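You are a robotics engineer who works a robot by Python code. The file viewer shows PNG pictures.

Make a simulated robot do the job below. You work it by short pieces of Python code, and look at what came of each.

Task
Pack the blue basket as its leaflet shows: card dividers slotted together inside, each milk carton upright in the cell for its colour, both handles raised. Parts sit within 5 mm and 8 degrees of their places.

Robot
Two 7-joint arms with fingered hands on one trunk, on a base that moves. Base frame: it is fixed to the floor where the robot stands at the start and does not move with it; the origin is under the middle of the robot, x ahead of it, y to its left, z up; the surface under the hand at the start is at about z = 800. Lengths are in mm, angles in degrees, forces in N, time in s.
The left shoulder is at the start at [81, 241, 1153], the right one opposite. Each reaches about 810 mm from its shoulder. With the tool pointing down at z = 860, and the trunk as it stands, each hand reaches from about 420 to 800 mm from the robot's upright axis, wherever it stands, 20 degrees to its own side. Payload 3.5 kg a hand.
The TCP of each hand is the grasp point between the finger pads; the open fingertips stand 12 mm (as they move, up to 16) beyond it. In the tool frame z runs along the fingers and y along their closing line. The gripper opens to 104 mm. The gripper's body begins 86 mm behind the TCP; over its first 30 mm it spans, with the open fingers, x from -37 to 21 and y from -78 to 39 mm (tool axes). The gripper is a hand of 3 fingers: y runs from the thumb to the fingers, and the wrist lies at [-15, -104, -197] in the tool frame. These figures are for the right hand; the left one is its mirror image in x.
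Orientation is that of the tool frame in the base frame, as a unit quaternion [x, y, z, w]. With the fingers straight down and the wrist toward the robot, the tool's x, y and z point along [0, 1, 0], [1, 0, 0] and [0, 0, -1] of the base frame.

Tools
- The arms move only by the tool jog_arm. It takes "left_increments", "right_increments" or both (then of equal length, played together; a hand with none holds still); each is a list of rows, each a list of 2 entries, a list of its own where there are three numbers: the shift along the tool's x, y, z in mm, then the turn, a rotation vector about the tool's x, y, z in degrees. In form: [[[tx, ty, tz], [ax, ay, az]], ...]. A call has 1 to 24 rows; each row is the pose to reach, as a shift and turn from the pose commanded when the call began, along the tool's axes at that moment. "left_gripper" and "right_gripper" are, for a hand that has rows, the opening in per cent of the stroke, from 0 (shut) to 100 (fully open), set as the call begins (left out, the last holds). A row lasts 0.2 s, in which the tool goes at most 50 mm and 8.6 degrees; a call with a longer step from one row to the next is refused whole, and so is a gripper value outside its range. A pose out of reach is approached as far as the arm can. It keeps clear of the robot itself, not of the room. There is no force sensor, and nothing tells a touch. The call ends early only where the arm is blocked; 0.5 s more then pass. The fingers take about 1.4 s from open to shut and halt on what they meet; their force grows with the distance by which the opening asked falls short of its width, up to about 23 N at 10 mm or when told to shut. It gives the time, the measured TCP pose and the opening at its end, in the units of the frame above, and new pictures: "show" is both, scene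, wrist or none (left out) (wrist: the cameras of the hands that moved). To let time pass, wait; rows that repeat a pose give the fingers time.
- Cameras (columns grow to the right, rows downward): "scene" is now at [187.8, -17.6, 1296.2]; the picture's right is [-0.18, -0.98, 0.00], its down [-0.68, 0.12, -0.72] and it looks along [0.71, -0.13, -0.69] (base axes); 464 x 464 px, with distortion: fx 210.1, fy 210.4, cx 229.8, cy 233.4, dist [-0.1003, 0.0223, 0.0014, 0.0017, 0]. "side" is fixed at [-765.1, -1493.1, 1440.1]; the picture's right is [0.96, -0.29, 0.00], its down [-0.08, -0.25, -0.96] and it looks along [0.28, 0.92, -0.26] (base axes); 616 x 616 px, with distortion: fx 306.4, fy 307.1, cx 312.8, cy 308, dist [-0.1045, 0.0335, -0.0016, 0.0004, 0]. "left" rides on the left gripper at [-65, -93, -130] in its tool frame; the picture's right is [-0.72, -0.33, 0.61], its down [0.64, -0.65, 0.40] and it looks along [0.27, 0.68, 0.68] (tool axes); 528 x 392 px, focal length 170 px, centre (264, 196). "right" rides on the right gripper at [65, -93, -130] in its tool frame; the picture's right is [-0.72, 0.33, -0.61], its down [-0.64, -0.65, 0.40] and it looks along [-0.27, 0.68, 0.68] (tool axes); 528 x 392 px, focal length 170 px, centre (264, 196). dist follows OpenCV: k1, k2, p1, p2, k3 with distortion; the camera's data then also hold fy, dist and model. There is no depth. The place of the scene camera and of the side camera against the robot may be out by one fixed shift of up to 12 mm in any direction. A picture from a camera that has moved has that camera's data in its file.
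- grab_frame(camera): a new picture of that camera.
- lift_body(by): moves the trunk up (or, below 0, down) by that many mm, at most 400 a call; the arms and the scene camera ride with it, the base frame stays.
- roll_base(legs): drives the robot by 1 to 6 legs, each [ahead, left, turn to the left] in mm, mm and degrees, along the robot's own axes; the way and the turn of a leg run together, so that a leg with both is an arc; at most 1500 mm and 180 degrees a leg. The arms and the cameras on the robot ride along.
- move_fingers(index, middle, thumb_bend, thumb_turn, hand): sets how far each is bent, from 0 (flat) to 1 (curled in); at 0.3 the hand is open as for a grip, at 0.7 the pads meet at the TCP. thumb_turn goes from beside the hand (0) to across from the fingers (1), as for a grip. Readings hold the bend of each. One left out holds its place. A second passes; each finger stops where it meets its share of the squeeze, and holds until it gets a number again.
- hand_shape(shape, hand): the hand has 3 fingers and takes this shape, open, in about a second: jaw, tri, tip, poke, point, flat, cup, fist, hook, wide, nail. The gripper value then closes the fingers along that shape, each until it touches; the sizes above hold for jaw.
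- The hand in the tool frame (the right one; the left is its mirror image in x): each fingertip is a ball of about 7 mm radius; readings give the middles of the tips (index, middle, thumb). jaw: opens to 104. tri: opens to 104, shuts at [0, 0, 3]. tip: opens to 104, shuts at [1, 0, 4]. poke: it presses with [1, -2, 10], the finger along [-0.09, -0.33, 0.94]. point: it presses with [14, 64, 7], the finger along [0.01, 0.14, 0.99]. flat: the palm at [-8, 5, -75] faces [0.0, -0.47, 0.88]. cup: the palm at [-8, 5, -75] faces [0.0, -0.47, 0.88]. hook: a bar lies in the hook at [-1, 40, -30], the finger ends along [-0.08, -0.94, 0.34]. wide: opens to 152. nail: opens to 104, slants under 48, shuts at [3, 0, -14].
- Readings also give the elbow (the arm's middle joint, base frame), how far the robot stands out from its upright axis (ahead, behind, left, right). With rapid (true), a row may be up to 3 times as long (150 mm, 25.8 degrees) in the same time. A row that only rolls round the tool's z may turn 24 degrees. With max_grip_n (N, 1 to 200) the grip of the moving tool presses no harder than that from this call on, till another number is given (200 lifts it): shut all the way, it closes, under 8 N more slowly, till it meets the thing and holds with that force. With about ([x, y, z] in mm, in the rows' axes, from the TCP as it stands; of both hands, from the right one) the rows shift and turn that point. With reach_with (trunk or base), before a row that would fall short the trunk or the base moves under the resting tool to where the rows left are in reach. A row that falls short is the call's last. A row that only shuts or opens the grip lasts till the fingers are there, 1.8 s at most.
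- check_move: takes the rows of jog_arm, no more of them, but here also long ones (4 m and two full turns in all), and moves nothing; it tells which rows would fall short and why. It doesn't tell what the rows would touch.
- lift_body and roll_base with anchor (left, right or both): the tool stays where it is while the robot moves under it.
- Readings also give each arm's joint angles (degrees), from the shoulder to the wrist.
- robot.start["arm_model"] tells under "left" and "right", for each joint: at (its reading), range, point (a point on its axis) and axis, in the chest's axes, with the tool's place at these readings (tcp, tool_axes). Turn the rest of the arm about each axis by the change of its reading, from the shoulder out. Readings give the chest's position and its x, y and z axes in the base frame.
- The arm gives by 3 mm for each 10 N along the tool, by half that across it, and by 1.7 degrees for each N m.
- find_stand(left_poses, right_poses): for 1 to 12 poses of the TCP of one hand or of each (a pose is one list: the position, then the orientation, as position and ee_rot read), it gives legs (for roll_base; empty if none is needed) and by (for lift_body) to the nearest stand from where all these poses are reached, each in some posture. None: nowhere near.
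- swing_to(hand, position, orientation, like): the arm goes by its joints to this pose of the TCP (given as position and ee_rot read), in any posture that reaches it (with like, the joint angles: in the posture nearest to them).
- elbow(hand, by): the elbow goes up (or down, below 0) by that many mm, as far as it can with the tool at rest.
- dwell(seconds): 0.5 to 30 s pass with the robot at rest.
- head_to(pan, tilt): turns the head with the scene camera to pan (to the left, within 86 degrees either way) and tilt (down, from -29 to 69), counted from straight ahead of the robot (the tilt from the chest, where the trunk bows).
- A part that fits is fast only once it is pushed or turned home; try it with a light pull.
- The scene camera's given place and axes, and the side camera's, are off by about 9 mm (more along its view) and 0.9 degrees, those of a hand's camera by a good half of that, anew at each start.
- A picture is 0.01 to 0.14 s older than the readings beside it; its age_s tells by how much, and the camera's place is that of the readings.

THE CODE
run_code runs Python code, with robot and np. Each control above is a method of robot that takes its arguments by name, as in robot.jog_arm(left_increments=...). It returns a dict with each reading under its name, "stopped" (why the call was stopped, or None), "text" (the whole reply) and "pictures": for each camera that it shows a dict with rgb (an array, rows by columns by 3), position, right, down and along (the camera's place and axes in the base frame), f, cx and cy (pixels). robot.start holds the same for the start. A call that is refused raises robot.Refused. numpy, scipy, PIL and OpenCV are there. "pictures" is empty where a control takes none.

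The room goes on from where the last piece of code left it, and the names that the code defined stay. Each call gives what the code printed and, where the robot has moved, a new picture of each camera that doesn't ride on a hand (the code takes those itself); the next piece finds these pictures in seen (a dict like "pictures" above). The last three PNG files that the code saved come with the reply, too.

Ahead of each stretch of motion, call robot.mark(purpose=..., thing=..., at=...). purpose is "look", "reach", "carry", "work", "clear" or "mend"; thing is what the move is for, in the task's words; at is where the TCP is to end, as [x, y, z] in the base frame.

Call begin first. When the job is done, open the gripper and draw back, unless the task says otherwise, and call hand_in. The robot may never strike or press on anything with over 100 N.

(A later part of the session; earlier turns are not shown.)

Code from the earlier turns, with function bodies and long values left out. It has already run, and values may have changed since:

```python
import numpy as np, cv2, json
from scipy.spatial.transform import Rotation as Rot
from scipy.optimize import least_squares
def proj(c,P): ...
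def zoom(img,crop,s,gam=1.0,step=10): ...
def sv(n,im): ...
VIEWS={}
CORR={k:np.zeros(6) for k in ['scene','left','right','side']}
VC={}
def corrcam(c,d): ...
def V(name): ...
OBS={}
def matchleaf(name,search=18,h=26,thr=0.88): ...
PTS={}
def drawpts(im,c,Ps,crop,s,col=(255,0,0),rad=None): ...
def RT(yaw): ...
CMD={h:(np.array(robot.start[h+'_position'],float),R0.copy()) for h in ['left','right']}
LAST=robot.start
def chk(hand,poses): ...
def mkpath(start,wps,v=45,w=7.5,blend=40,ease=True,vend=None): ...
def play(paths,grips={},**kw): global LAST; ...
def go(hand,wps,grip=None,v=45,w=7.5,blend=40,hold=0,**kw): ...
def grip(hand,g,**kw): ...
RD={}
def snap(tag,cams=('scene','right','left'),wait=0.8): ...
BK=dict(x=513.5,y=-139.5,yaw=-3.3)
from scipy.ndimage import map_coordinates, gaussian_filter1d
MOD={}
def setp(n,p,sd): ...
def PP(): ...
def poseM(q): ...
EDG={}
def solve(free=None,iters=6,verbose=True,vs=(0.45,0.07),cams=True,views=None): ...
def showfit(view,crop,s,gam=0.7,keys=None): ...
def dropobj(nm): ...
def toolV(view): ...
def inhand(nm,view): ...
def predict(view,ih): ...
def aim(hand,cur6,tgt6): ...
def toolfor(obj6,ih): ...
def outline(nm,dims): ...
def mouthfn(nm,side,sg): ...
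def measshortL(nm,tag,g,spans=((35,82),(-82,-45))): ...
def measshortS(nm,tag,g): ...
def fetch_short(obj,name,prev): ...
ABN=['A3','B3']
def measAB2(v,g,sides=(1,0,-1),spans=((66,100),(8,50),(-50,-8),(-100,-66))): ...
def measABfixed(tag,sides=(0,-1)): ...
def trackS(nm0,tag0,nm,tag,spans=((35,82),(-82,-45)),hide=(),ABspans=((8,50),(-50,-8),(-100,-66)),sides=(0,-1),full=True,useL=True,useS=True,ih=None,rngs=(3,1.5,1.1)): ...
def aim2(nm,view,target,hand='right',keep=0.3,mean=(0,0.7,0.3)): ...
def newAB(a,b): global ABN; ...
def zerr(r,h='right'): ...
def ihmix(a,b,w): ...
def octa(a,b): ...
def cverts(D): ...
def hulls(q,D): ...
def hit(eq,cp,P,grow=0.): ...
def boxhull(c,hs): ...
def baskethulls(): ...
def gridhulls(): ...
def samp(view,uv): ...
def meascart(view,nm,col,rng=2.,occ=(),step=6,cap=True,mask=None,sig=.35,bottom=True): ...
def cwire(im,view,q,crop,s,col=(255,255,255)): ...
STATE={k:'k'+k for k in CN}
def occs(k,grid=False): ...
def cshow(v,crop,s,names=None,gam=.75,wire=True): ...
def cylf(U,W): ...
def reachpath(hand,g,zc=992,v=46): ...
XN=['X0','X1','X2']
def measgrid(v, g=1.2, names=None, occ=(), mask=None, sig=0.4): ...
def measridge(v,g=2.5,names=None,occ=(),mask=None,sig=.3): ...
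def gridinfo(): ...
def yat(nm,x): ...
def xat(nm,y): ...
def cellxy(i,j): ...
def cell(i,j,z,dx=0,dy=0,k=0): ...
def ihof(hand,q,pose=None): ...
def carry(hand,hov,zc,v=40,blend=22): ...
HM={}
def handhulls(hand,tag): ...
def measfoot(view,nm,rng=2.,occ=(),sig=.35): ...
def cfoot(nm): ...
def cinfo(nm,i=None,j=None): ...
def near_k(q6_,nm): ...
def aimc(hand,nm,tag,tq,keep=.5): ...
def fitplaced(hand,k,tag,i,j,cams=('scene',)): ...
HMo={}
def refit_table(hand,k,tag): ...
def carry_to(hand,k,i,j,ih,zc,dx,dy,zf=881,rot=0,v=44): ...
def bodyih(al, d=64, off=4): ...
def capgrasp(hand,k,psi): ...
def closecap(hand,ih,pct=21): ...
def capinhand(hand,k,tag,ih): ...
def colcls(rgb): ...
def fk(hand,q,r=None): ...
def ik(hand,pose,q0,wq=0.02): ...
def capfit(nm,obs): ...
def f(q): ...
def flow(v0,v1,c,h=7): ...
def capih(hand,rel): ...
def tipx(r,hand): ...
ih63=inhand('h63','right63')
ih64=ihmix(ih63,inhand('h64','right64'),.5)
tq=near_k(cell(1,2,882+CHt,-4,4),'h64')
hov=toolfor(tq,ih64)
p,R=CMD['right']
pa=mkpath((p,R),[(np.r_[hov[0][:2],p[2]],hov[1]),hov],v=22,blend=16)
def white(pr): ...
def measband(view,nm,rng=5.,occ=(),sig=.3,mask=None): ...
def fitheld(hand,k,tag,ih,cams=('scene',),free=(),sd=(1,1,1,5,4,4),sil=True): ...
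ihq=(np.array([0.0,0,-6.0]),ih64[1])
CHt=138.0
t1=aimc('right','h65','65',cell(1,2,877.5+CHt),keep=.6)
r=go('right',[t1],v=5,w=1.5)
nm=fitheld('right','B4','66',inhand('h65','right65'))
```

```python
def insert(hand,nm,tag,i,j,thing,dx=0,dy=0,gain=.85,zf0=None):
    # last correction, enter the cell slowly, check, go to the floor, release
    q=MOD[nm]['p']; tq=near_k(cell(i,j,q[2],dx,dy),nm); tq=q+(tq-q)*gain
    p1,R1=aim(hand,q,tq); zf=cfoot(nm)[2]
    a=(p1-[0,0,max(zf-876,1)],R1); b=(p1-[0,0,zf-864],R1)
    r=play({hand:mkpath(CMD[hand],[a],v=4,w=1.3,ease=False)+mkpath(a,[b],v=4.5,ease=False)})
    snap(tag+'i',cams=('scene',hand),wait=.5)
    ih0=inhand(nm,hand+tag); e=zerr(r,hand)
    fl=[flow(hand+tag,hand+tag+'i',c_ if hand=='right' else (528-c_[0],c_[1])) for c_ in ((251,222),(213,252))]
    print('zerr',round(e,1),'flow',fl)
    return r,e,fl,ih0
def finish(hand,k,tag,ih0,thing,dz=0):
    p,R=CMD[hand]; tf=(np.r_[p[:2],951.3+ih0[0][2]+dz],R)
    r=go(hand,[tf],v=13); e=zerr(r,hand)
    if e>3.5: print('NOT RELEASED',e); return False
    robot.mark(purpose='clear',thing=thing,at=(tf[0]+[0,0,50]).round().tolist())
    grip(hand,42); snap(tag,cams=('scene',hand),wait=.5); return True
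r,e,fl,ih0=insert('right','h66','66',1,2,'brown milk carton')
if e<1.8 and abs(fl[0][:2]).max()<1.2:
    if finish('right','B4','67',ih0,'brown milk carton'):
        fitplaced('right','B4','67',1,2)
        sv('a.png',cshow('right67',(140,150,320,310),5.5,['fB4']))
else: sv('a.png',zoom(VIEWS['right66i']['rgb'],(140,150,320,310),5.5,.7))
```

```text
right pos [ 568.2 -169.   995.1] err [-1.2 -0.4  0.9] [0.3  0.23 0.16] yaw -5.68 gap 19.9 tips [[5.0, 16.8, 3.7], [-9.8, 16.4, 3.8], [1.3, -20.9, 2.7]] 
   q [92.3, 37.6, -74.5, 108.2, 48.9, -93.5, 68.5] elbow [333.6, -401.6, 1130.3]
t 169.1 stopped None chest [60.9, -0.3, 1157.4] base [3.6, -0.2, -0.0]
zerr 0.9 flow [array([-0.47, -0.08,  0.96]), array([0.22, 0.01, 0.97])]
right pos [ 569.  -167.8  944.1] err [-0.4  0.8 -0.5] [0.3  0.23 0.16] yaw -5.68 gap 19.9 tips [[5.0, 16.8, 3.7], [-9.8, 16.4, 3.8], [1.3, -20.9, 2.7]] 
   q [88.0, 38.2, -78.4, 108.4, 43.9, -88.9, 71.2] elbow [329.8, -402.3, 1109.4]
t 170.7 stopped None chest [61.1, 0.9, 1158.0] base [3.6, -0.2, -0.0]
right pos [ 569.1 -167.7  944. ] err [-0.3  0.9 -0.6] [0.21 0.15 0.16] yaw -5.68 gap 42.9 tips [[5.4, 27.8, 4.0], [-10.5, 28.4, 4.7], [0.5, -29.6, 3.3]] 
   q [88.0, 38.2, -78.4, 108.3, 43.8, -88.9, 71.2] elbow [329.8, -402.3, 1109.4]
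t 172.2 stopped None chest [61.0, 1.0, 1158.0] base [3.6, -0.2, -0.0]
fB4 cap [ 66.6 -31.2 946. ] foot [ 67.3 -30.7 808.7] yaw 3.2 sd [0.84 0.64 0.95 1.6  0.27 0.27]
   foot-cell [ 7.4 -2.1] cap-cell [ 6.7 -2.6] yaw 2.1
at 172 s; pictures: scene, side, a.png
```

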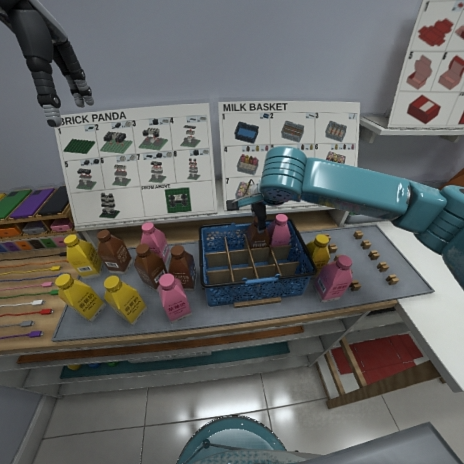

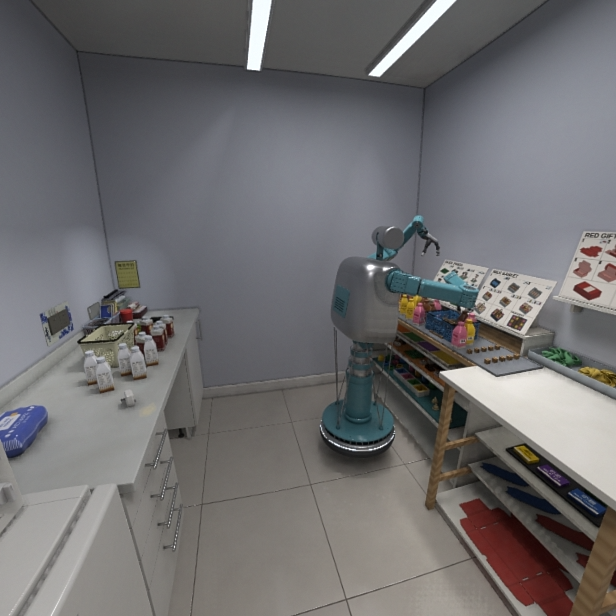

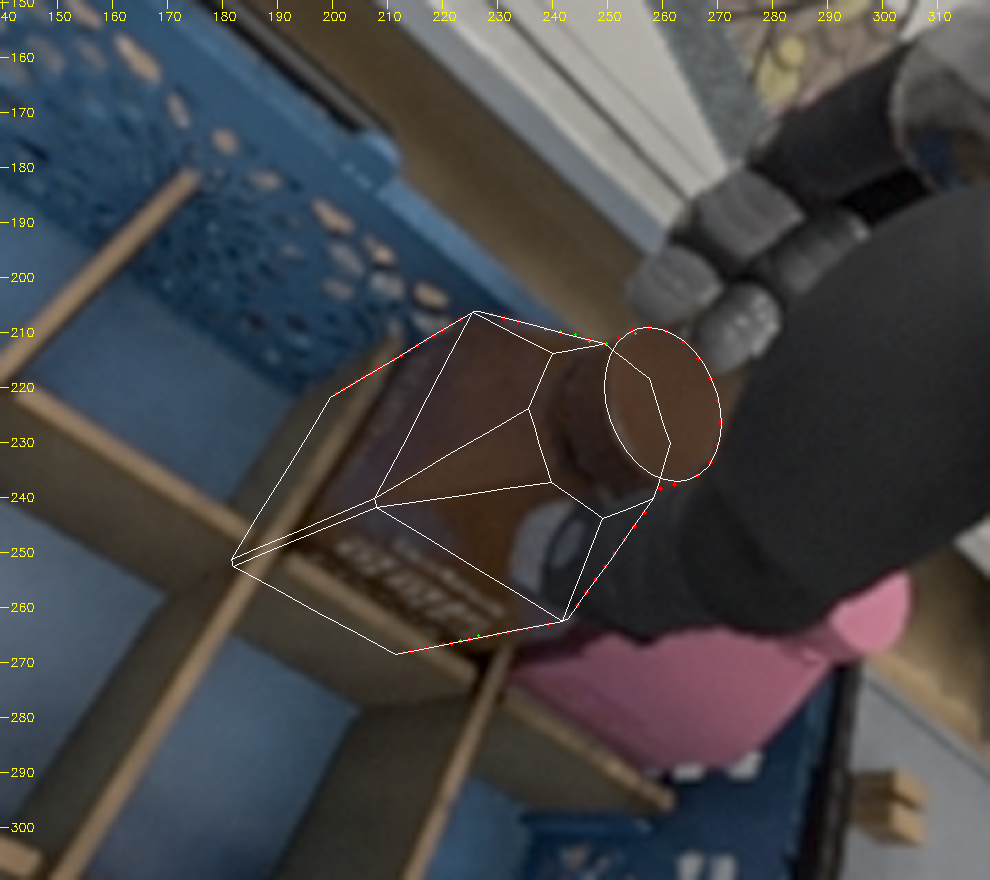

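```python
def fitplaced(hand,k,tag,i,j,cams=('scene',)):
    nm='f'+k; dropobj(nm); q=near_k(cell(i,j,951.4),STATE[k]); setp(nm,q,[2.5,2.5,.3,2,.2,.2]); STATE[k]=nm
    oc=occs(k,True); hh=handhulls(hand,tag)
    for g_ in (3,2,1.3):
        meascart(hand+tag,nm,k[0],g_,oc,mask=HMo[hand],step=4,bottom=False)
        for cm in cams: meascart(cm+tag,nm,k[0],g_*.7,oc+hh,step=5,bottom=False)
        solve(free=[nm],cams=False,verbose=0,iters=3)
    cinfo(nm,i,j); return nm
fitplaced('right','B4','67',1,2)
def measends(view,nm,rng=4.,occ=(),sig=.35):
    c=V(view); cp=np.array(c['position']); p,R=poseM(MOD[nm]['p']); cl=R.T@(cp-p); H,W=c['rgb'].shape[:2]
    C=np.array([[1,1],[-1,1],[-1,-1],[1,-1]])*25.2; d=C-cl[:2]; a0=np.arctan2(-cl[1],-cl[0]); an=(np.arctan2(d[:,1],d[:,0])-a0+np.pi)%(2*np.pi)-np.pi; tot=0
    for e_,ci in enumerate((an.argmin(),an.argmax())):
        key=(view,(nm,'end',e_)); EDG.pop(key,None); L_=np.array([[*C[ci],-z] for z in(127.5,130.5,133.5)])
        def fn(s,cp,L_=L_):
            p,R=poseM(s[nm]); return L_@R.T+p,(L_+[0,0,.5])@R.T+p
        A,B=fn(PP(),cp); a=proj(c,A); t=proj(c,B)-a; ln=np.linalg.norm(t,axis=1); t/=ln[:,None]+1e-9; n=np.stack([-t[:,1],t[:,0]],1); n*=np.sign(((a-proj(c,p+R@[0,0,-130.]))*n).sum(1))[:,None]
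        ok=(a[:,0]>6)&(a[:,0]<W-7)&(a[:,1]>6)&(a[:,1]<H-7)
        for eq in occ: ok&=~hit(eq,cp,A,1.)
        if ok.sum()<3 or ln[0]*32<2.2: continue
        ds=np.arange(-rng-3,rng+3.01,.125); w=white(samp(view,a[:,None,:]+ds[None,:,None]*n[:,None,:])).mean(0)
        g=-gaussian_filter1d(w,4,order=1)*8; idx=np.where(abs(ds)<=rng)[0]; j=idx[np.argmax(g[idx])]
        if j in(idx[0],idx[-1]) or g[j]<8: continue
        off=ds[j]+0.125*(g[j-1]-g[j+1])/(2*(g[j-1]-2*g[j]+g[j+1]))
        EDG[key]=dict(fn=fn,deps=[nm],ok=ok,q=a+n*off,n=n,s=sig*1.7); tot+=1
    return tot
def fitheld(hand,k,tag,ih,cams=('scene',),free=(),sd=(1,1,1,5,4,4),sil=True):
    nm='h'+tag; dropobj(nm); setp(nm,predict(hand+tag,ih),sd); STATE[k]=nm
    oc=occs(k,True); hh=handhulls(hand,tag)
    for it,g_ in enumerate((6,5,2.5,1.5)):
        nb=[measband(hand+tag,nm,g_,oc)]+[measband(cm+tag,nm,g_*.7,oc+hh) for cm in cams]
        if it: nb+=[measends(hand+tag,nm,g_,oc)]+[measends(cm+tag,nm,g_*.7,oc+hh) for cm in cams]
        if sil and g_<2:
            meascart(hand+tag,nm,k[0],1.3,oc,mask=HM[hand],step=4,sig=.6,bottom=False)
            for cm in cams: meascart(cm+tag,nm,k[0],1.0,oc+hh,step=5,sig=.6,bottom=False)
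        R_=solve(free=[nm]+list(free),cams=False,verbose=0,iters=4)
    print('bands',nb,[(k_[0][0],k_[1][1:],len(px),round(float(np.median(px)),2)) for k_,px in R_.items() if k_[1][0]==nm])
    return nm
sB=STATE['B4']; nm=fitheld('right','B4','65',ihq); cinfo(nm,1,2); STATE['B4']=sB
c=V('left65'); p,R=toolV('left65')
sv('b.png',drawpts(zoom(VIEWS['left65']['rgb'],(220,160,340,320),6,.6),c,[p+R@np.array(t) for t in [(-6,59,3.3),(11,59,4),(0,-59.5,2)]],(220,160,340,320),6,rad=6.5))
PLAN=[('Y3',1,1),('P1',1,0),('B3',0,2),('B2',0,1),('Y2',0,0),('P2',-1,0),('B1',-1,1),('Y1',-1,2)]
def yaws(k,i,j,psp=-50):
    d=(cell(i,j,0)[3]-MOD['k'+k]['p'][3]+65)%90-65; return psp-d,d
q=np.array(LAST['left_joint angles'])
for k,i,j in PLAN:
    pg,d=yaws(k,i,j); g=capgrasp('left',k,pg); cp_=cell(i,j,0)[:2]; out=[]
    for P in [g,(g[0]+[0,0,155],g[1]),(np.r_[cp_,1095],RT(-50)),(np.r_[cp_,945],RT(-50))]:
        q,e=ik('left',P,np.array([90,50,-70,100,60,-75,30.])); out.append((q.round().astype(int).tolist(),round(e)))
    print(k,round(pg),round(d),out)
```

```text
fB4 cap [ 62.7 -29.5 951.4] foot [ 62.7 -29.5 814.1] yaw 1.5 sd [0.41 0.42 0.29 1.15 0.19 0.19]
   foot-cell [ 2.8 -0.9] cap-cell [ 2.8 -0.9] yaw 0.4
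bands [2, 2, 2, 2] [('r', ('band', 1), 9, 0.09), ('r', ('band', 2), 9, 0.05), ('s', ('band', 1), 9, 0.04), ('s', ('band', 2), 8, -0.16), ('r', ('end', 0), 3, -0.69), ('r', ('end', 1), 3, -0.46), ('s', ('end', 0), 3, -0.27), ('s', ('end', 1), 3, -0.35), ('r', ('c',), 19, -0.09), ('s', ('c',), 24, 0.25)]
h65 cap [  57.4  -25.7 1020.8] foot [ 56.6 -18.1 883.7] yaw 3.8 sd [0.63 0.53 0.51 0.53 0.27 0.25]
   foot-cell [-3.3 10.4] cap-cell [-2.5  2.8] yaw 2.7
Y3 4 -54 [([78, 50, -71, 137, 45, -99, 82], 0), ([105, 47, -65, 130, 74, -107, 80], 0), ([104, -3, -66, 62, 74, -77, 14], 0), ([88, 1, -75, 70, 63, -64, 17], 0)]
P1 -62 12 [([82, 31, -63, 78, 84, -69, -22], 0), ([98, 26, -57, 71, 89, -85, -19], 0), ([102, 8, -66, 72, 76, -78, 13], 0), ([87, 12, -74, 79, 65, -65, 16], 0)]
B3 -60 10 [([83, 33, -72, 105, 73, -65, 9], 0), ([98, 28, -61, 99, 87, -81, 10], 0), ([105, -8, -68, 70, 70, -78, 27], 0), ([88, -5, -78, 77, 57, -68, 31], 0)]
B2 0 -50 [([82, 36, -73, 116, 44, -92, 72], 0), ([103, 33, -67, 109, 64, -102, 68], 0), ([103, 3, -68, 81, 73, -80, 28], 0), ([87, 6, -77, 88, 58, -69, 31], 0)]
Y2 10 -60 [([79, 70, -71, 133, 50, -83, 72], 0), ([101, 64, -61, 126, 73, -100, 64], 0), ([102, 13, -67, 90, 76, -81, 26], 0), ([86, 17, -75, 97, 61, -69, 28], 0)]
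P2 -31 -19 [([81, 38, -74, 132, 50, -83, 58], 0), ([104, 34, -65, 125, 77, -91, 57], 0), ([103, 16, -67, 105, 76, -83, 38], 0), ([85, 19, -76, 111, 57, -74, 39], 0)]
B1 -64 14 [([78, 43, -56, 76, 92, -74, -38], 0), ([96, 38, -52, 69, 95, -91, -33], 0), ([104, 5, -68, 96, 73, -83, 40], 0), ([86, 8, -78, 102, 54, -74, 42], 0)]
Y1 -45 -5 [([77, 55, -58, 81, 90, -67, -25], 0), ([96, 50, -54, 74, 92, -87, -21], 0), ([105, -6, -69, 85, 70, -82, 39], 0), ([87, -3, -79, 91, 52, -74, 43], 0)]
at 172 s; pictures: b.png
```

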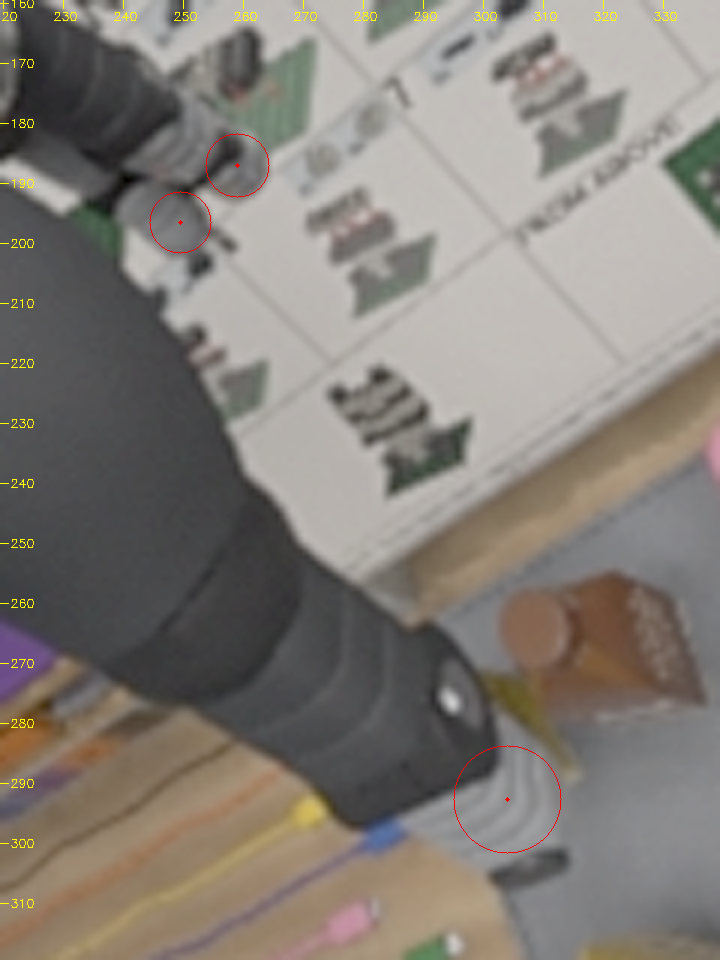

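```python
CAPX=-0.7; CAPZ=-6.6
def capgrasp(hand,k,psi):
    q=MOD['k'+k]['p']; R=RT(psi); s=1 if hand=='right' else -1
    return q[:3]-R@np.array([CAPX*s,0.3,CAPZ])+[0.5,-0.5*s,-0.1],R
for k in ('Y4','P4'):
    dropobj('k'+k); setp('k'+k,MOD['k'+k]['p'],[4,4,.3,5,.03,.03])
    for g_ in (3,2,1.3):
        for v in ['scene64','scene66','right66']: meascart(v,'k'+k,k[0],g_,occs(k),step=5,mask=HM['right'] if v[0]=='r' else None)
        solve(free=['k'+k],cams=False,verbose=0)
    print(k,MOD['k'+k]['p'].round(1))
pg,d=yaws('Y3',1,1,-56); g=capgrasp('left','Y3',pg)
pl=mkpath(CMD['left'],[(g[0]+[0,0,70],g[1]),(g[0]+[0,0,16],g[1])],v=42,w=8,blend=40); pl+=mkpath(pl[-1],[g],v=8)
p,R=CMD['right']; park=(np.array([490,-440,1020.]),RT(20))
pr=mkpath((p,R),[(p+[0,0,62],R),park],v=46,blend=25)
cp_=cell(1,1,0)[:2]
txt=chk('left',pl[::2]+[g,(g[0]+[0,0,155],g[1])]+mkpath((g[0]+[0,0,155],g[1]),[(np.r_[cp_,1095],RT(-56))],v=90,w=20,ease=False)+[(np.r_[cp_,945],RT(-56))]); print(txt)
robot.mark(purpose='reach',thing='yellow milk carton',at=g[0].round().tolist())
r=play({'left':pl,'right':pr},{'left':45})
snap('68')
ih=refit_table('left','Y3','68'); print(ih[0])
sv('a.png',cshow('left68',(190,150,380,330),5,['kY3']))
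```

```text
Y4 [ 478.2 -299.4  947.    -2.8   -0.     0. ]
P4 [ 407.5 -318.1  946.5   -1.7   -0.     0. ]
every row is in reach
left fingertips at the last pose, as now bent (base frame): [[600.0, -161.0, 941.0], [614.0, -153.0, 940.0], [539.0, -61.0, 942.0]]
left pos [444.9 177.4 937.3] err [ 0.1 -1.1 -1.8] [-0.   -0.16  0.04] yaw -1.46 gap 46.1 tips [[-6.0, 30.1, 3.7], [11.1, 29.6, 3.9], [0.0, -30.6, 2.9]] 
   q [88.6, 54.2, -82.3, 137.7, 48.0, -87.9, 80.9] elbow [279.6, 465.7, 1115.1]
right pos [ 490.9 -439.8 1021. ] err [0.9 0.2 1. ] [-0.04 -0.25 -0.21] yaw 19.79 gap 42.4 tips [[5.4, 27.8, 4.0], [-10.5, 28.4, 4.7], [0.5, -29.6, 3.3]] 
   q [87.5, 86.2, -64.9, 102.7, 94.3, -65.5, -3.6] elbow [129.0, -538.9, 1157.0]
t 175.1 stopped None chest [61.8, -0.4, 1156.8] base [3.6, -0.2, -0.0]
kY3 [444.7 178.  946.4 -38.4  -0.   -0. ]
[ 0.40728651 -0.40402568 -7.77877154]
at 175 s; pictures: scene, side, a.png
```

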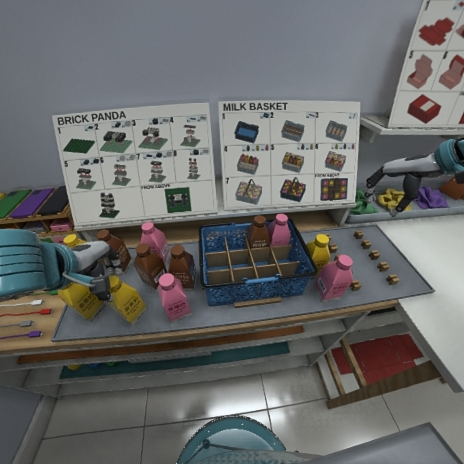

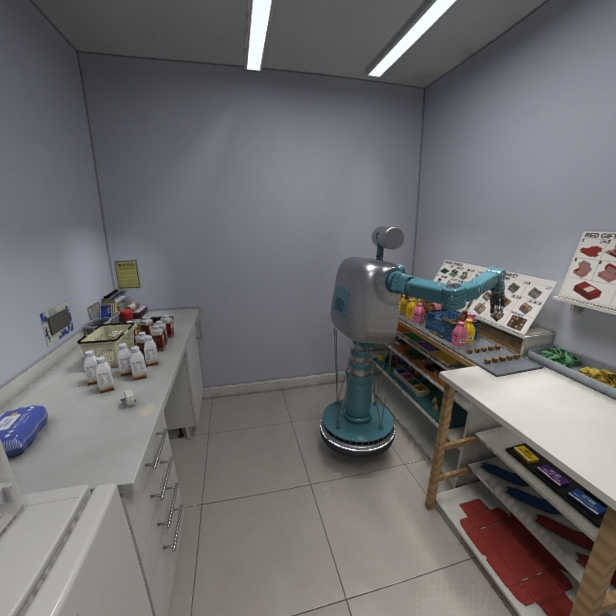

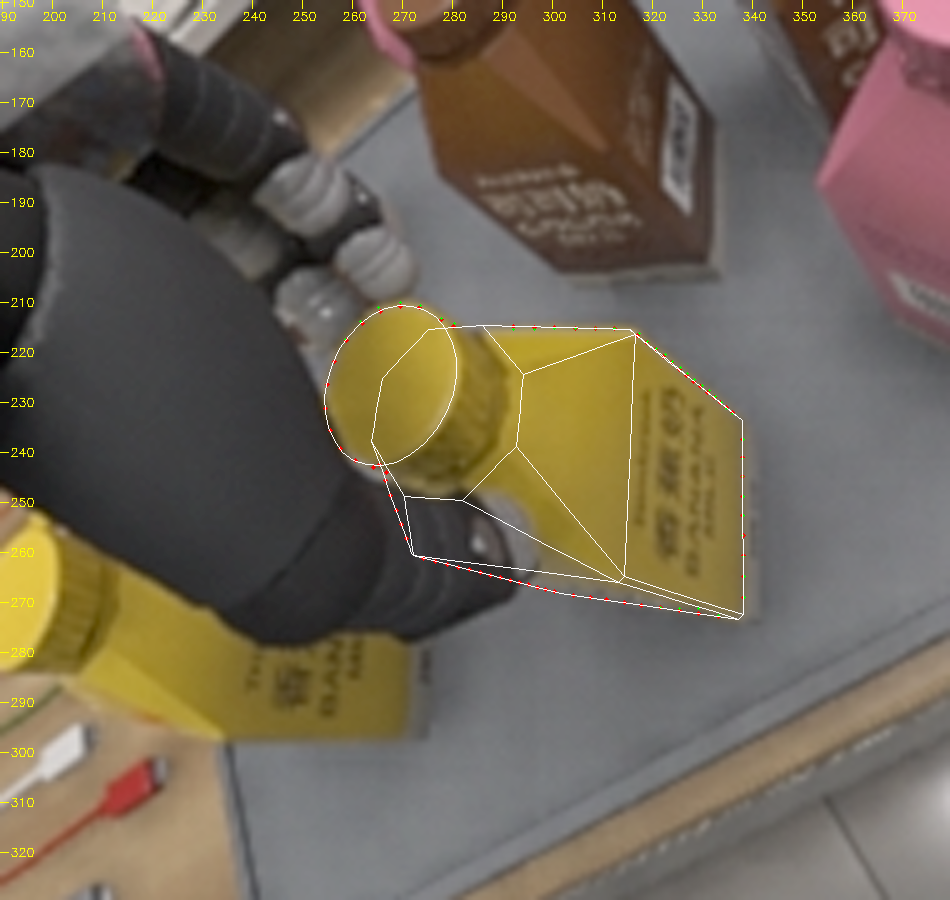

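```python
def closecap(hand,ih,pct=0):
    s=1 if hand=='right' else -1; p,R=CMD[hand]
    d=ih[0]-np.array([CAPX*s,0.3,CAPZ]); d*=np.abs(d)>np.array([.45,1.2,.9])
    t=(p+R@d*.85,R)
    return play({hand:[t]*(2 if np.any(d) else 1)},{hand:pct})
pl_=np.array([(297,258),(295,250),(288,246),(278,246),(262,246),(254,236),(253,224),(258,214),(268,209),(275,208),(274,198),(266,186),(254,176),(220,152),(0,150),(0,392),(120,392),(190,252),(233,276),(245,280),(275,279),(293,270)])
m=np.zeros((392,528),np.uint8); cv2.fillPoly(m,[pl_.astype(np.int32)],1); HMo['left']=m>0
r=closecap('left',ih)
snap('69',cams=('left',),wait=1.0)
print(tipx(r,'left'))
sv('a.png',zoom(VIEWS['left69']['rgb'],(200,160,350,300),7,.7))
```

```text
left pos [445.1 178.4 939.1] err [ 0.3 -0.1 -1. ] [-0.   -0.16  0.04] yaw -1.46 gap 23.4 tips [[-6.1, 19.1, 2.6], [12.0, 16.4, 3.1], [-0.3, -18.3, 3.1]] 
   q [88.8, 54.2, -82.1, 137.8, 48.1, -88.0, 80.9] elbow [276.3, 469.0, 1120.7]
t 176.8 stopped None chest [61.8, -0.4, 1156.8] base [3.6, -0.2, -0.0]
(array([0.4, 1. ]), np.float64(19.3))
at 177 s; pictures: scene, side, a.png
```

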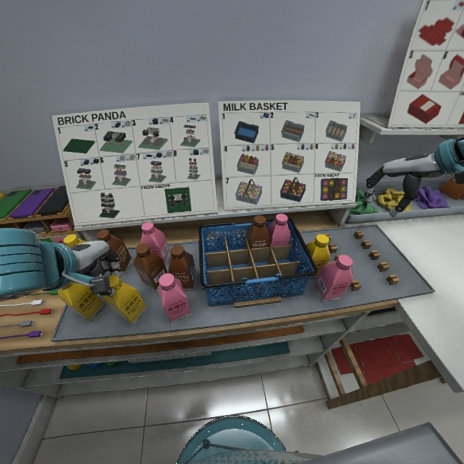

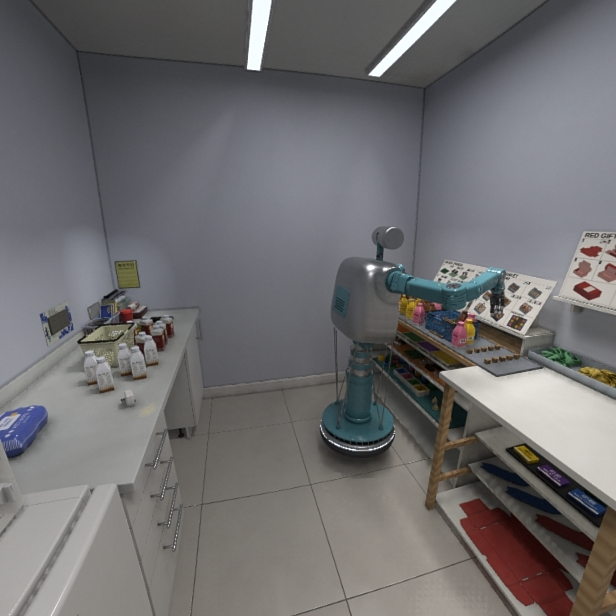

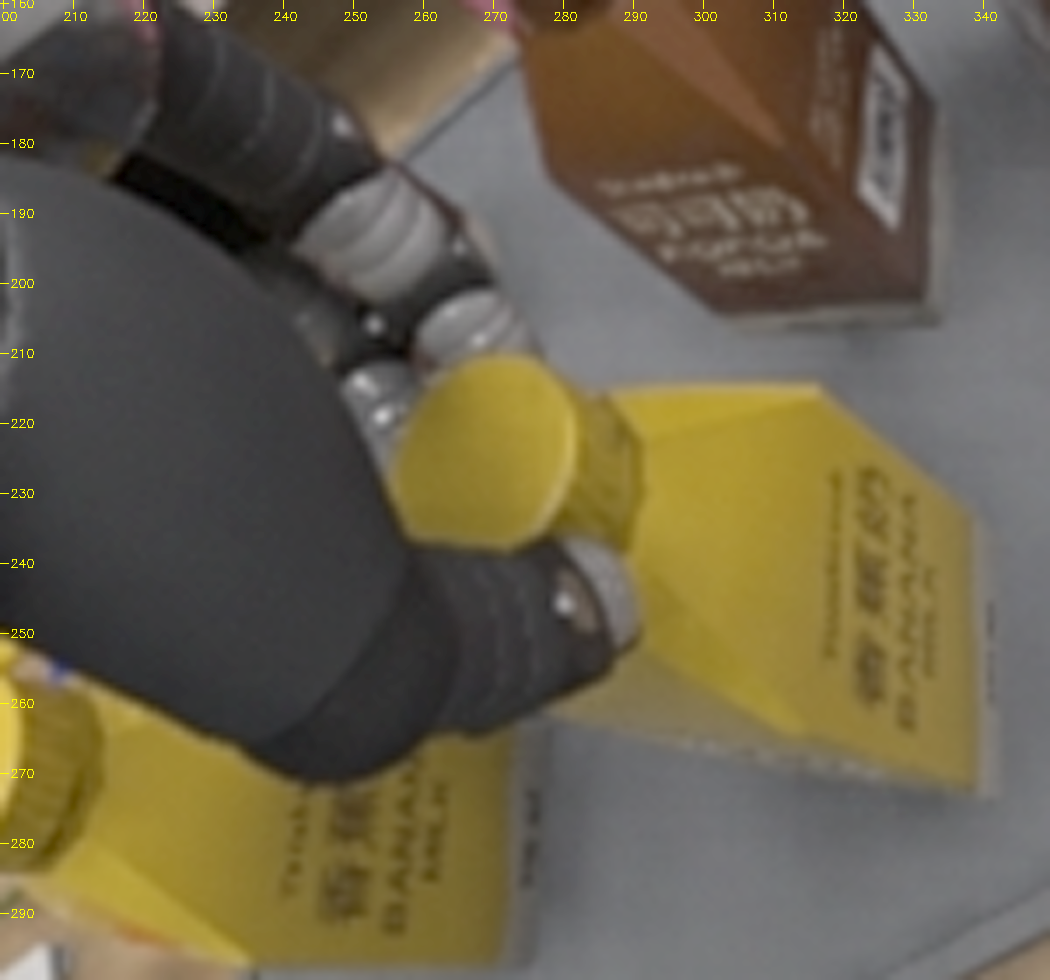

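```python
pl_=np.array([(292,248),(290,239),(283,234),(272,236),(258,235),(255,226),(259,216),(268,210),(279,211),(276,203),(266,187),(254,178),(220,152),(0,150),(0,392),(120,392),(190,250),(233,268),(246,274),(268,267),(288,257)])
m=np.zeros((392,528),np.uint8); cv2.fillPoly(m,[pl_.astype(np.int32)],1); HM['left']=m>0
ihq=(np.array([0.3,0.3,-6.5]),ih[1])
p,R=CMD['left']
robot.mark(purpose='carry',thing='yellow milk carton',at=np.r_[cell(1,1,0)[:2],945].round().tolist())
r=go('left',[(np.r_[p[:2],1094],R)],v=28)
snap('70')
print(tipx(r,'left'),flow('left69','left70',(277,226)),flow('left69','left70',(326,243)))
nm=fitheld('left','Y3','70',ihq); i2=inhand(nm,'left70'); print(MOD[nm]['p'].round(1),i2[0].round(1),np.degrees(Rot.from_matrix(i2[1]@ih[1].T).as_rotvec()).round(1))
sv('a.png',showfit('left70',(230,180,370,300),7,keys=[nm]))
u=proj(V('scene70'),MOD[nm]['p'][:3]).astype(int); sv('b.png',showfit('scene70',(max(u[0]-40,0),u[1]-20,u[0]+70,u[1]+90),8,keys=[nm]))
```

```text
left pos [ 445.9  177.3 1093.5] err [ 1.1 -1.2 -0.5] [-0.   -0.16  0.04] yaw -1.46 gap 21.1 tips [[-8.2, 18.4, 3.6], [10.8, 16.1, 4.0], [-0.3, -18.3, 3.1]] 
   q [108.2, 50.0, -67.6, 130.3, 76.0, -100.2, 74.2] elbow [292.9, 456.0, 1192.8]
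t 178.8 stopped None chest [61.9, 1.2, 1154.6] base [3.6, -0.2, -0.0]
(array([-0.7,  0.8]), np.float64(19.1)) [0.03 0.24 0.97] [2.11 0.62 0.89]
bands [0, 1, 2, 1] [('s', ('band', 3), 8, 0.15), ('l', ('end', 0), 3, -0.02), ('l', ('end', 1), 3, -1.54), ('s', ('end', 0), 3, -0.17), ('l', ('c',), 34, -0.1), ('s', ('c',), 38, -0.01)]
[ 445.3  177.3 1099.8  -36.2    1.    -3.1] [-0.6  0.1 -6.9] [ 2.7 -1.9 -2.3]
at 179 s; pictures: scene, side, a.png, b.png
```

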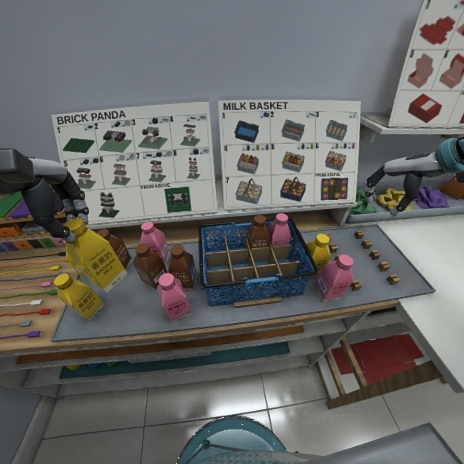

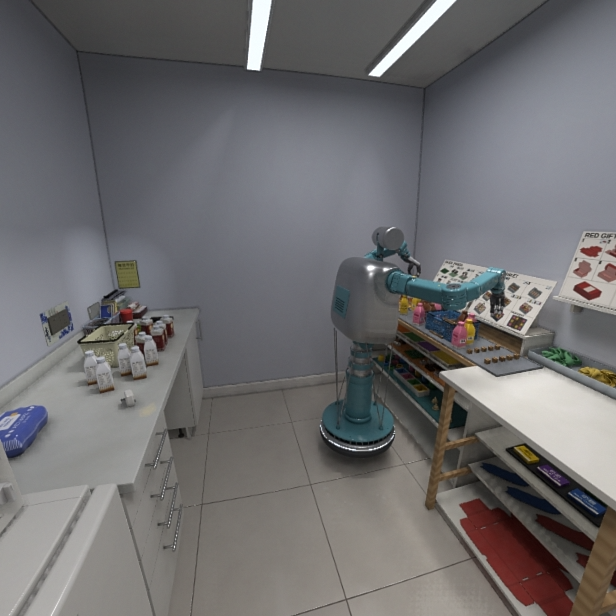

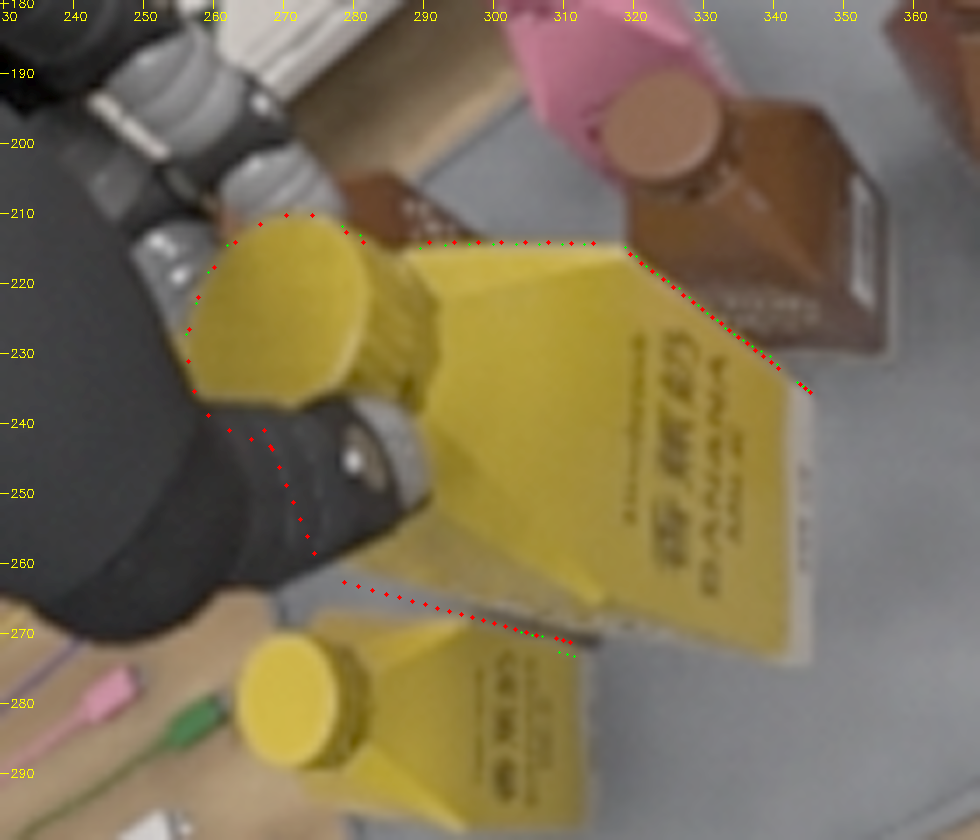

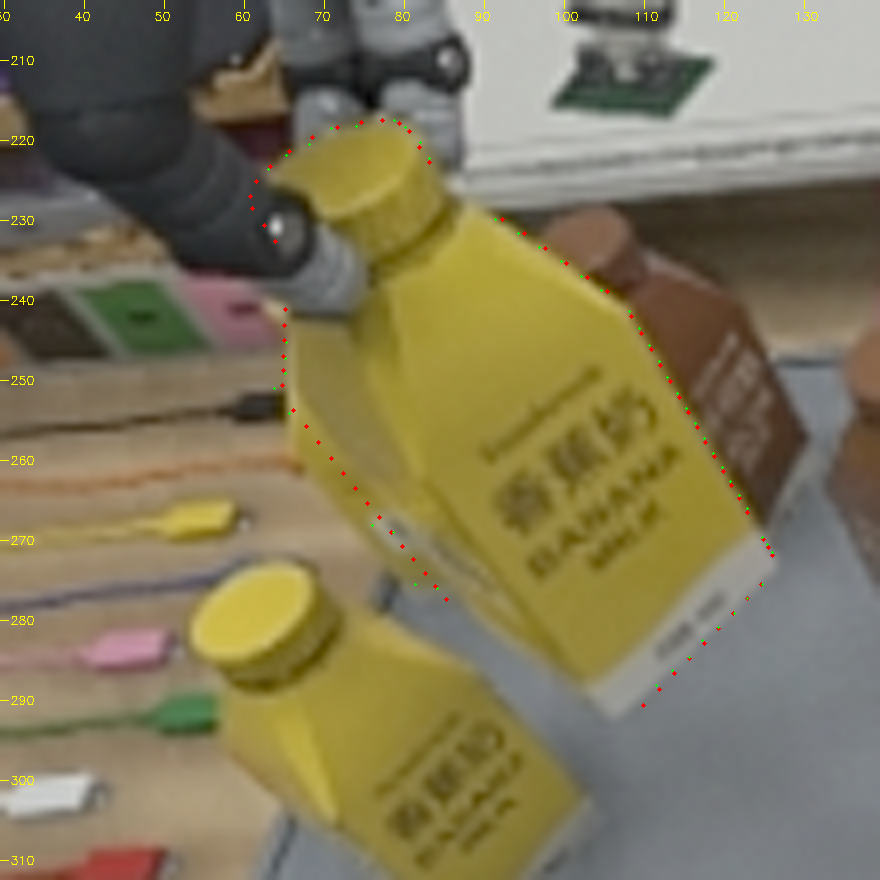

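```python
def transit(hand,nm,ih,i,j,rot,zf=925,dx=-3,dy=3,v=22,zc=1094,lift=False,vl=28):
    tq=cell(i,j,zf+CHt,dx,dy); tq[3]+=90*np.round((MOD[nm]['p'][3]+rot-tq[3])/90)
    hov=toolfor(tq,ih); p,R=CMD[hand]; pa=[]
    if lift: pa=mkpath((p,R),[(np.r_[p[:2],zc],R)],v=vl); p=pa[-1][0]
    w=[(np.r_[hov[0][:2],zc],hov[1]),hov] if hov[0][2]<zc-6 else [hov]
    return pa+mkpath((p,R),w,v=v,w=5,blend=18)
def showheld(hand,tag,nm):
    cr=(150,170,300,300) if hand=='right' else (230,175,380,305)
    a=showfit(hand+tag,cr,5,keys=[nm]); u=proj(V('scene'+tag),MOD[nm]['p'][:3]).astype(int)
    b=showfit('scene'+tag,(u[0]-35,u[1]-12,u[0]+35,u[1]+80),7,keys=[nm]); H=max(a.shape[0],b.shape[0])
    return np.hstack([np.pad(x,((0,H-x.shape[0]),(0,0),(0,0))) for x in (a,b)])
pa=transit('left','h70',i2,1,1,-54)
r=play({'left':pa})
snap('71')
print(tipx(r,'left'),flow('left70','left71',(277,226)),flow('left70','left71',(326,243)))
for v in ['scene71','left71']: print(matchleaf(v,search=6,thr=0.93))
nm=fitheld('left','Y3','71',i2); cinfo(nm,1,1)
oc=occs(None)
measridge('left71',3,occ=oc,mask=HM['left']); measridge('scene71',1.5,occ=oc+handhulls('left','71'))
for (v,k_),e in EDG.items():
    if v in('left71','scene71') and k_[1]=='ridge':
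        c=V(v); px=((proj(c,e['fn'](PP(),c['position'])[0][e['ok']])-e['q'])*e['n']).sum(1); print(v,k_[0],len(px),px.mean().round(2),e['n'].mean(0).round(1))
sv('a.png',showheld('left','71',nm)); sv('b.png',showfit('left71',(250,150,450,392),4,keys=ABN+XN))
```

```text
left pos [ 570.8 -109.5 1053.6] err [ 1.2 -2.8 -2.6] [ 0.25  0.2  -0.13] yaw -58.10 gap 21.1 tips [[-4.8, 19.4, 3.9], [10.8, 16.1, 4.0], [-2.4, -18.8, 3.2]] 
   q [100.6, 1.8, -71.6, 68.5, 76.9, -68.5, 7.6] elbow [383.3, 223.3, 1168.2]
t 182.9 stopped None chest [60.8, 0.4, 1156.9] base [3.6, -0.2, -0.0]
(array([-0.7,  0.5]), np.float64(19.4)) [-0.15 -0.84  0.92] [ 1.2  -2.75  0.92]
21
14
bands [1, 1, 2, 2] [('l', ('band', 3), 9, 0.0), ('s', ('band', 3), 9, -0.16), ('l', ('end', 0), 3, -0.2), ('l', ('end', 1), 3, -0.65), ('s', ('end', 0), 3, -0.4), ('s', ('end', 1), 3, -0.29), ('l', ('c',), 44, -0.04), ('s', ('c',), 38, -0.09)]
h71 cap [  58.8   30.9 1060. ] foot [ 57.6  27.  922.8] yaw 1.6 sd [0.65 0.45 0.51 0.57 0.26 0.29]
   foot-cell [-2.1 -2.5] cap-cell [-0.9  1.4] yaw 0.9
left71 A6 24 -0.97 [-1.   0.1]
left71 B6 24 -1.2 [-1.   0.2]
left71 X0 17 -1.04 [-0.1  1. ]
left71 X1 13 -0.7 [0. 1.]
left71 X2 12 -0.76 [0.2 1. ]
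scene71 A6 14 -0.01 [-0.1 -1. ]
scene71 B6 11 0.02 [-0.1 -1. ]
scene71 X0 8 0.02 [-1.   0.2]
scene71 X1 10 0.04 [-1.   0.3]
scene71 X2 7 0.17 [-0.9  0.4]
at 183 s; pictures: scene, side, a.png, b.png
```

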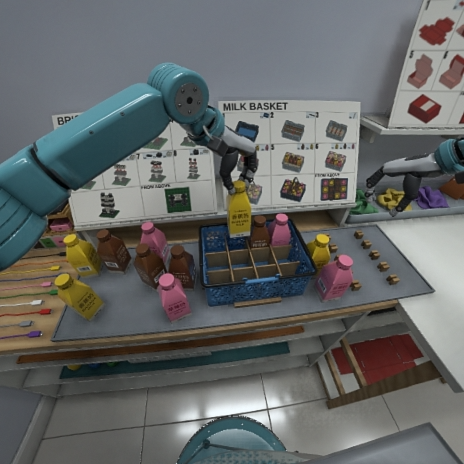

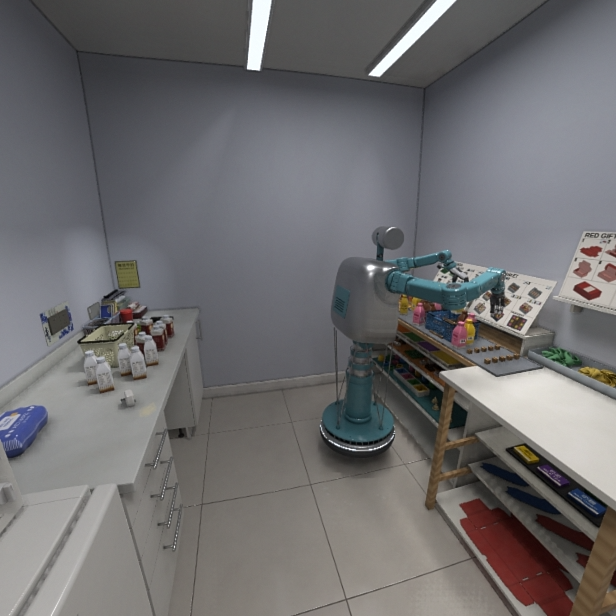

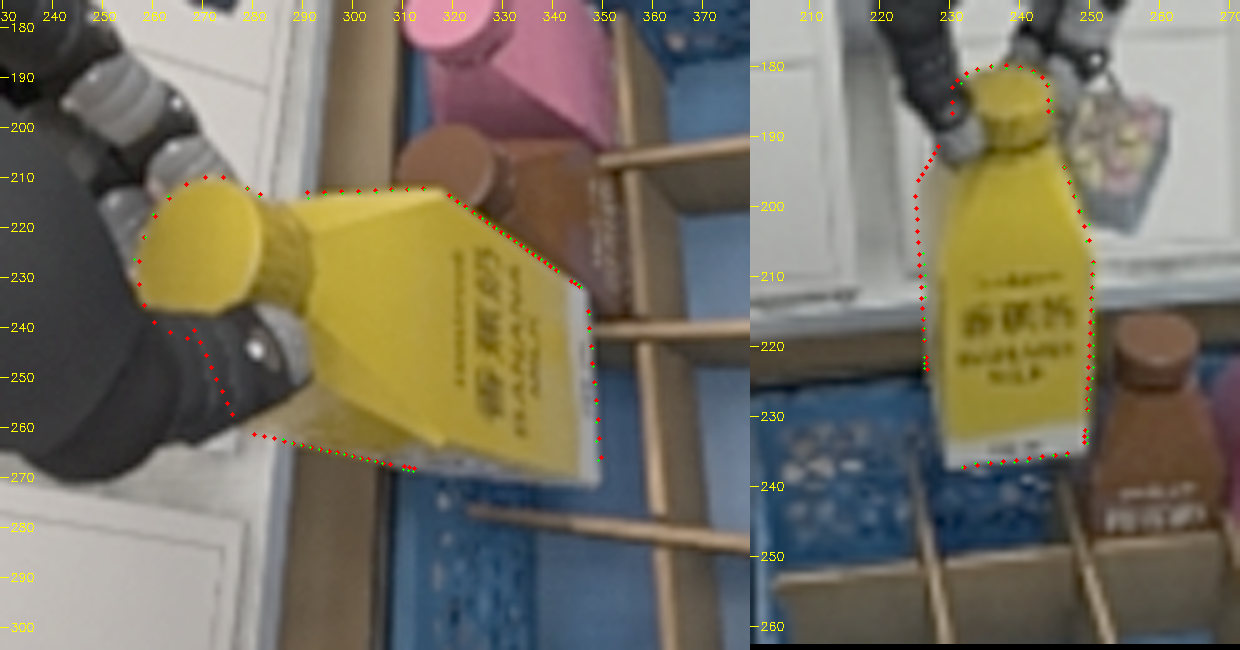

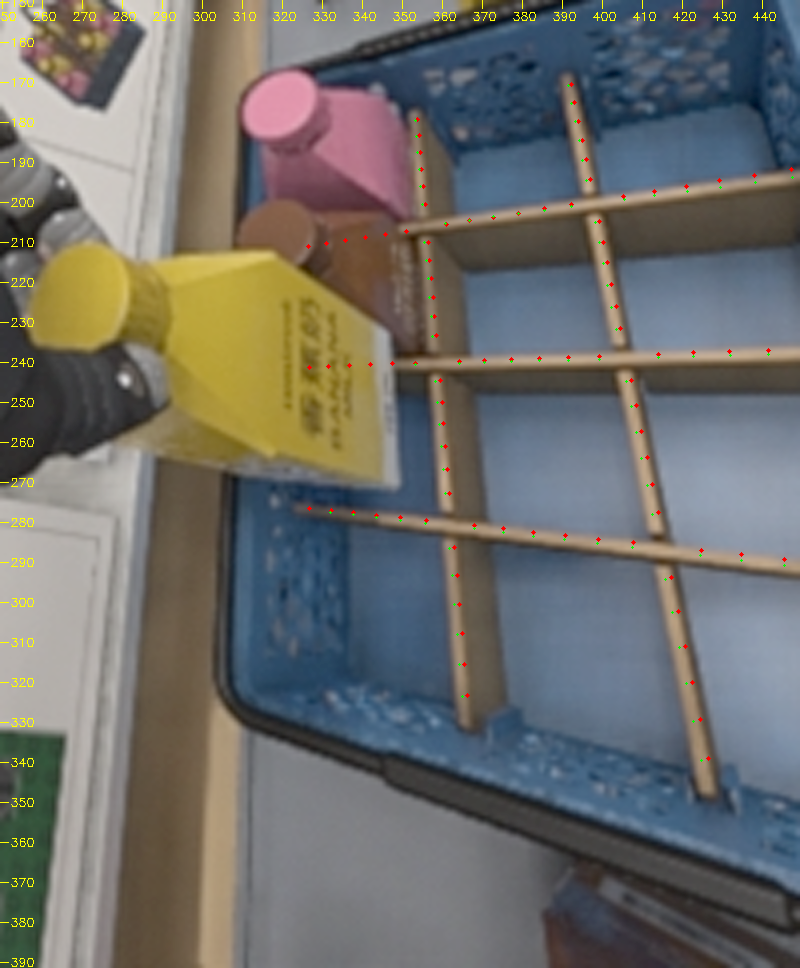

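```python
def regview(v,sd=(0.6,0.1),grid=True,mask=None,occ=None):
    cam=VIEWS[v]['cam']; matchleaf(v,search=6,thr=0.93); S=PP()
    for it in range(2):
        if grid: measridge(v,(3,1.5)[it] if cam!='scene' else 1.5,occ=occ if occ is not None else occs(None),mask=mask)
        kk=[k for k in OBS if v in OBS[k] and k in PTS]; P=np.array([PTS[k] for k in kk]).reshape(-1,3); uv=np.array([OBS[k][v][0] for k in kk]).reshape(-1,2)
        es=[e for (vv,k_),e in EDG.items() if vv==v and k_[1]=='ridge']; As=[e['fn'](S,None)[0][e['ok']] for e in es]
        def f(d):
            c=corrcam(VIEWS[v],CORR[cam]+d); o=[d/np.repeat(sd,3)]
            if len(kk): o.append(((proj(c,P)-uv)/(.3*max(1,np.sqrt(len(kk)/6)))).ravel())
            for e,A in zip(es,As): o.append(((proj(c,A)-e['q'])*e['n']).sum(1)/(e['s']*.6))
            return np.concatenate(o)
        s=least_squares(f,VC.get(v,np.zeros(6)),loss='soft_l1',f_scale=1.5); VC[v]=s.x
    res=[round(float((((proj(V(v),A)-e['q'])*e['n']).sum(1)).mean()),2) for e,A in zip(es,As)]
    print(v,'VC',s.x.round(2),'leaf',len(kk),np.abs(proj(V(v),P)-uv).mean().round(2) if len(kk) else None,'ridge res',res)
regview('left71',sd=(1.5,.25),mask=HM['left']); regview('scene71',occ=occs(None)+handhulls('left','71'))
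regview('left70',sd=(1.5,.25),mask=HM['left'])
nm=fitheld('left','Y3','71',i2); cinfo(nm,1,1)
print(toolV('left71')[0],RD['71']['left_position'])
```

```text
left71 VC [ 1.49 -1.47 -0.33 -0.15 -0.08 -0.12] leaf 14 0.11 ridge res [-0.04, 0.01, -0.09, 0.15, -0.05]
scene71 VC [-0.02  0.03  0.08  0.   -0.01  0.03] leaf 21 0.06 ridge res [-0.02, 0.03, -0.03, -0.01, 0.1]
left70 VC [ 2.64 -0.39 -0.53 -0.18 -0.25 -0.09] leaf 11 0.19 ridge res [0.02, -0.01, -0.13, -0.05, 0.29]
bands [1, 1, 2, 2] [('l', ('band', 3), 9, 0.01), ('s', ('band', 3), 9, 0.06), ('l', ('end', 0), 3, -0.38), ('l', ('end', 1), 3, -0.56), ('s', ('end', 0), 3, -0.12), ('s', ('end', 1), 3, -0.63), ('l', ('c',), 44, -0.06), ('s', ('c',), 38, 0.18)]
h71 cap [  57.    30.3 1061.1] foot [ 56.   26.6 923.9] yaw 1.0 sd [0.64 0.44 0.5  0.52 0.26 0.28]
   foot-cell [-3.7 -3. ] cap-cell [-2.7  0.7] yaw 0.2
[ 570.18971744 -108.91324762 1053.95969551] [570.8, -109.5, 1053.6]
at 183 s; pictures: none, as the robot has not moved
```

```python
VCL=np.array([1.8,-1.1,-.4,-.16,-.13,-.1])
def reg(hand,tag):
    regview(hand+tag,sd=(1.5,.25) if hand=='left' else (.7,.12),mask=HM[hand]); regview('scene'+tag,occ=occs(None)+handhulls(hand,tag))
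def measure_held(hand,k,tag,ih,i,j):
    snap(tag,cams=('scene',hand),wait=.6)
    if hand=='left': VC[hand+tag]=VCL.copy()
    setp('h'+tag,predict(hand+tag,ih),[1]*6); STATE[k]='h'+tag
    reg(hand,tag); nm=fitheld(hand,k,tag,ih,sd=(1.3,1.3,1,5,4,4)); cinfo(nm,i,j); x,y,w=cellxy(i,j)
    return nm,cfoot(nm)[:2]-[x,y],(MOD[nm]['p'][3]-BK['yaw']-w+45)%90-45
def approach(hand,nm,tag,i,j,zf=877.8,dx=0,dy=0,v=10):
    t=aimc(hand,nm,tag,cell(i,j,zf+CHt,dx,dy),keep=.45)
    p,R=CMD[hand]; dz=p[2]-t[0][2]; zf0=cfoot(nm)[2]
    w=[(t[0]+[0,0,dz*.72],t[1]),t] if dz>20 else [t]
    return go(hand,w,v=v,w=2,blend=6)
approach('left','h71','71',1,1,dx=-.5)
nm,e,ey=measure_held('left','Y3','72',inhand('h71','left71'),1,1)
sv('a.png',showheld('left','72',nm))
```

```text
left pos [ 572.6 -108.9 1007.2] err [ 0.3 -0.3 -2.5] [-0.23  0.16  0.13] yaw -57.99 gap 21.0 tips [[-4.8, 19.4, 3.9], [10.8, 16.1, 4.0], [-0.5, -20.1, 3.0]] 
   q [96.2, 2.3, -74.2, 70.2, 72.8, -65.5, 8.3] elbow [384.6, 224.6, 1142.0]
t 184.8 stopped None chest [60.8, 0.3, 1156.9] base [3.6, -0.2, -0.0]
left72 VC [ 1.18 -0.54 -0.89 -0.14 -0.12 -0.04] leaf 13 0.14 ridge res [-0.02, -0.01, -0.09, 0.17, -0.06]
scene72 VC [-0.02  0.02  0.12  0.01 -0.01  0.04] leaf 21 0.06 ridge res [0.02, 0.0, -0.03, -0.0, 0.08]
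bands [1, 1, 2, 2] [('l', ('band', 3), 9, -0.04), ('s', ('band', 3), 9, 0.21), ('l', ('end', 0), 3, -0.15), ('l', ('end', 1), 3, -0.29), ('s', ('end', 0), 3, -0.09), ('s', ('end', 1), 3, -1.02), ('l', ('c',), 30, -0.0), ('s', ('c',), 46, 0.08)]
h72 cap [  58.9   31.4 1016. ] foot [ 58.6  30.8 878.7] yaw -2.2 sd [0.73 0.47 0.58 0.51 0.26 0.32]
   foot-cell [-1.2  1.3] cap-cell [-0.8  1.9] yaw -2.9
at 185 s; pictures: scene, side, a.png
```

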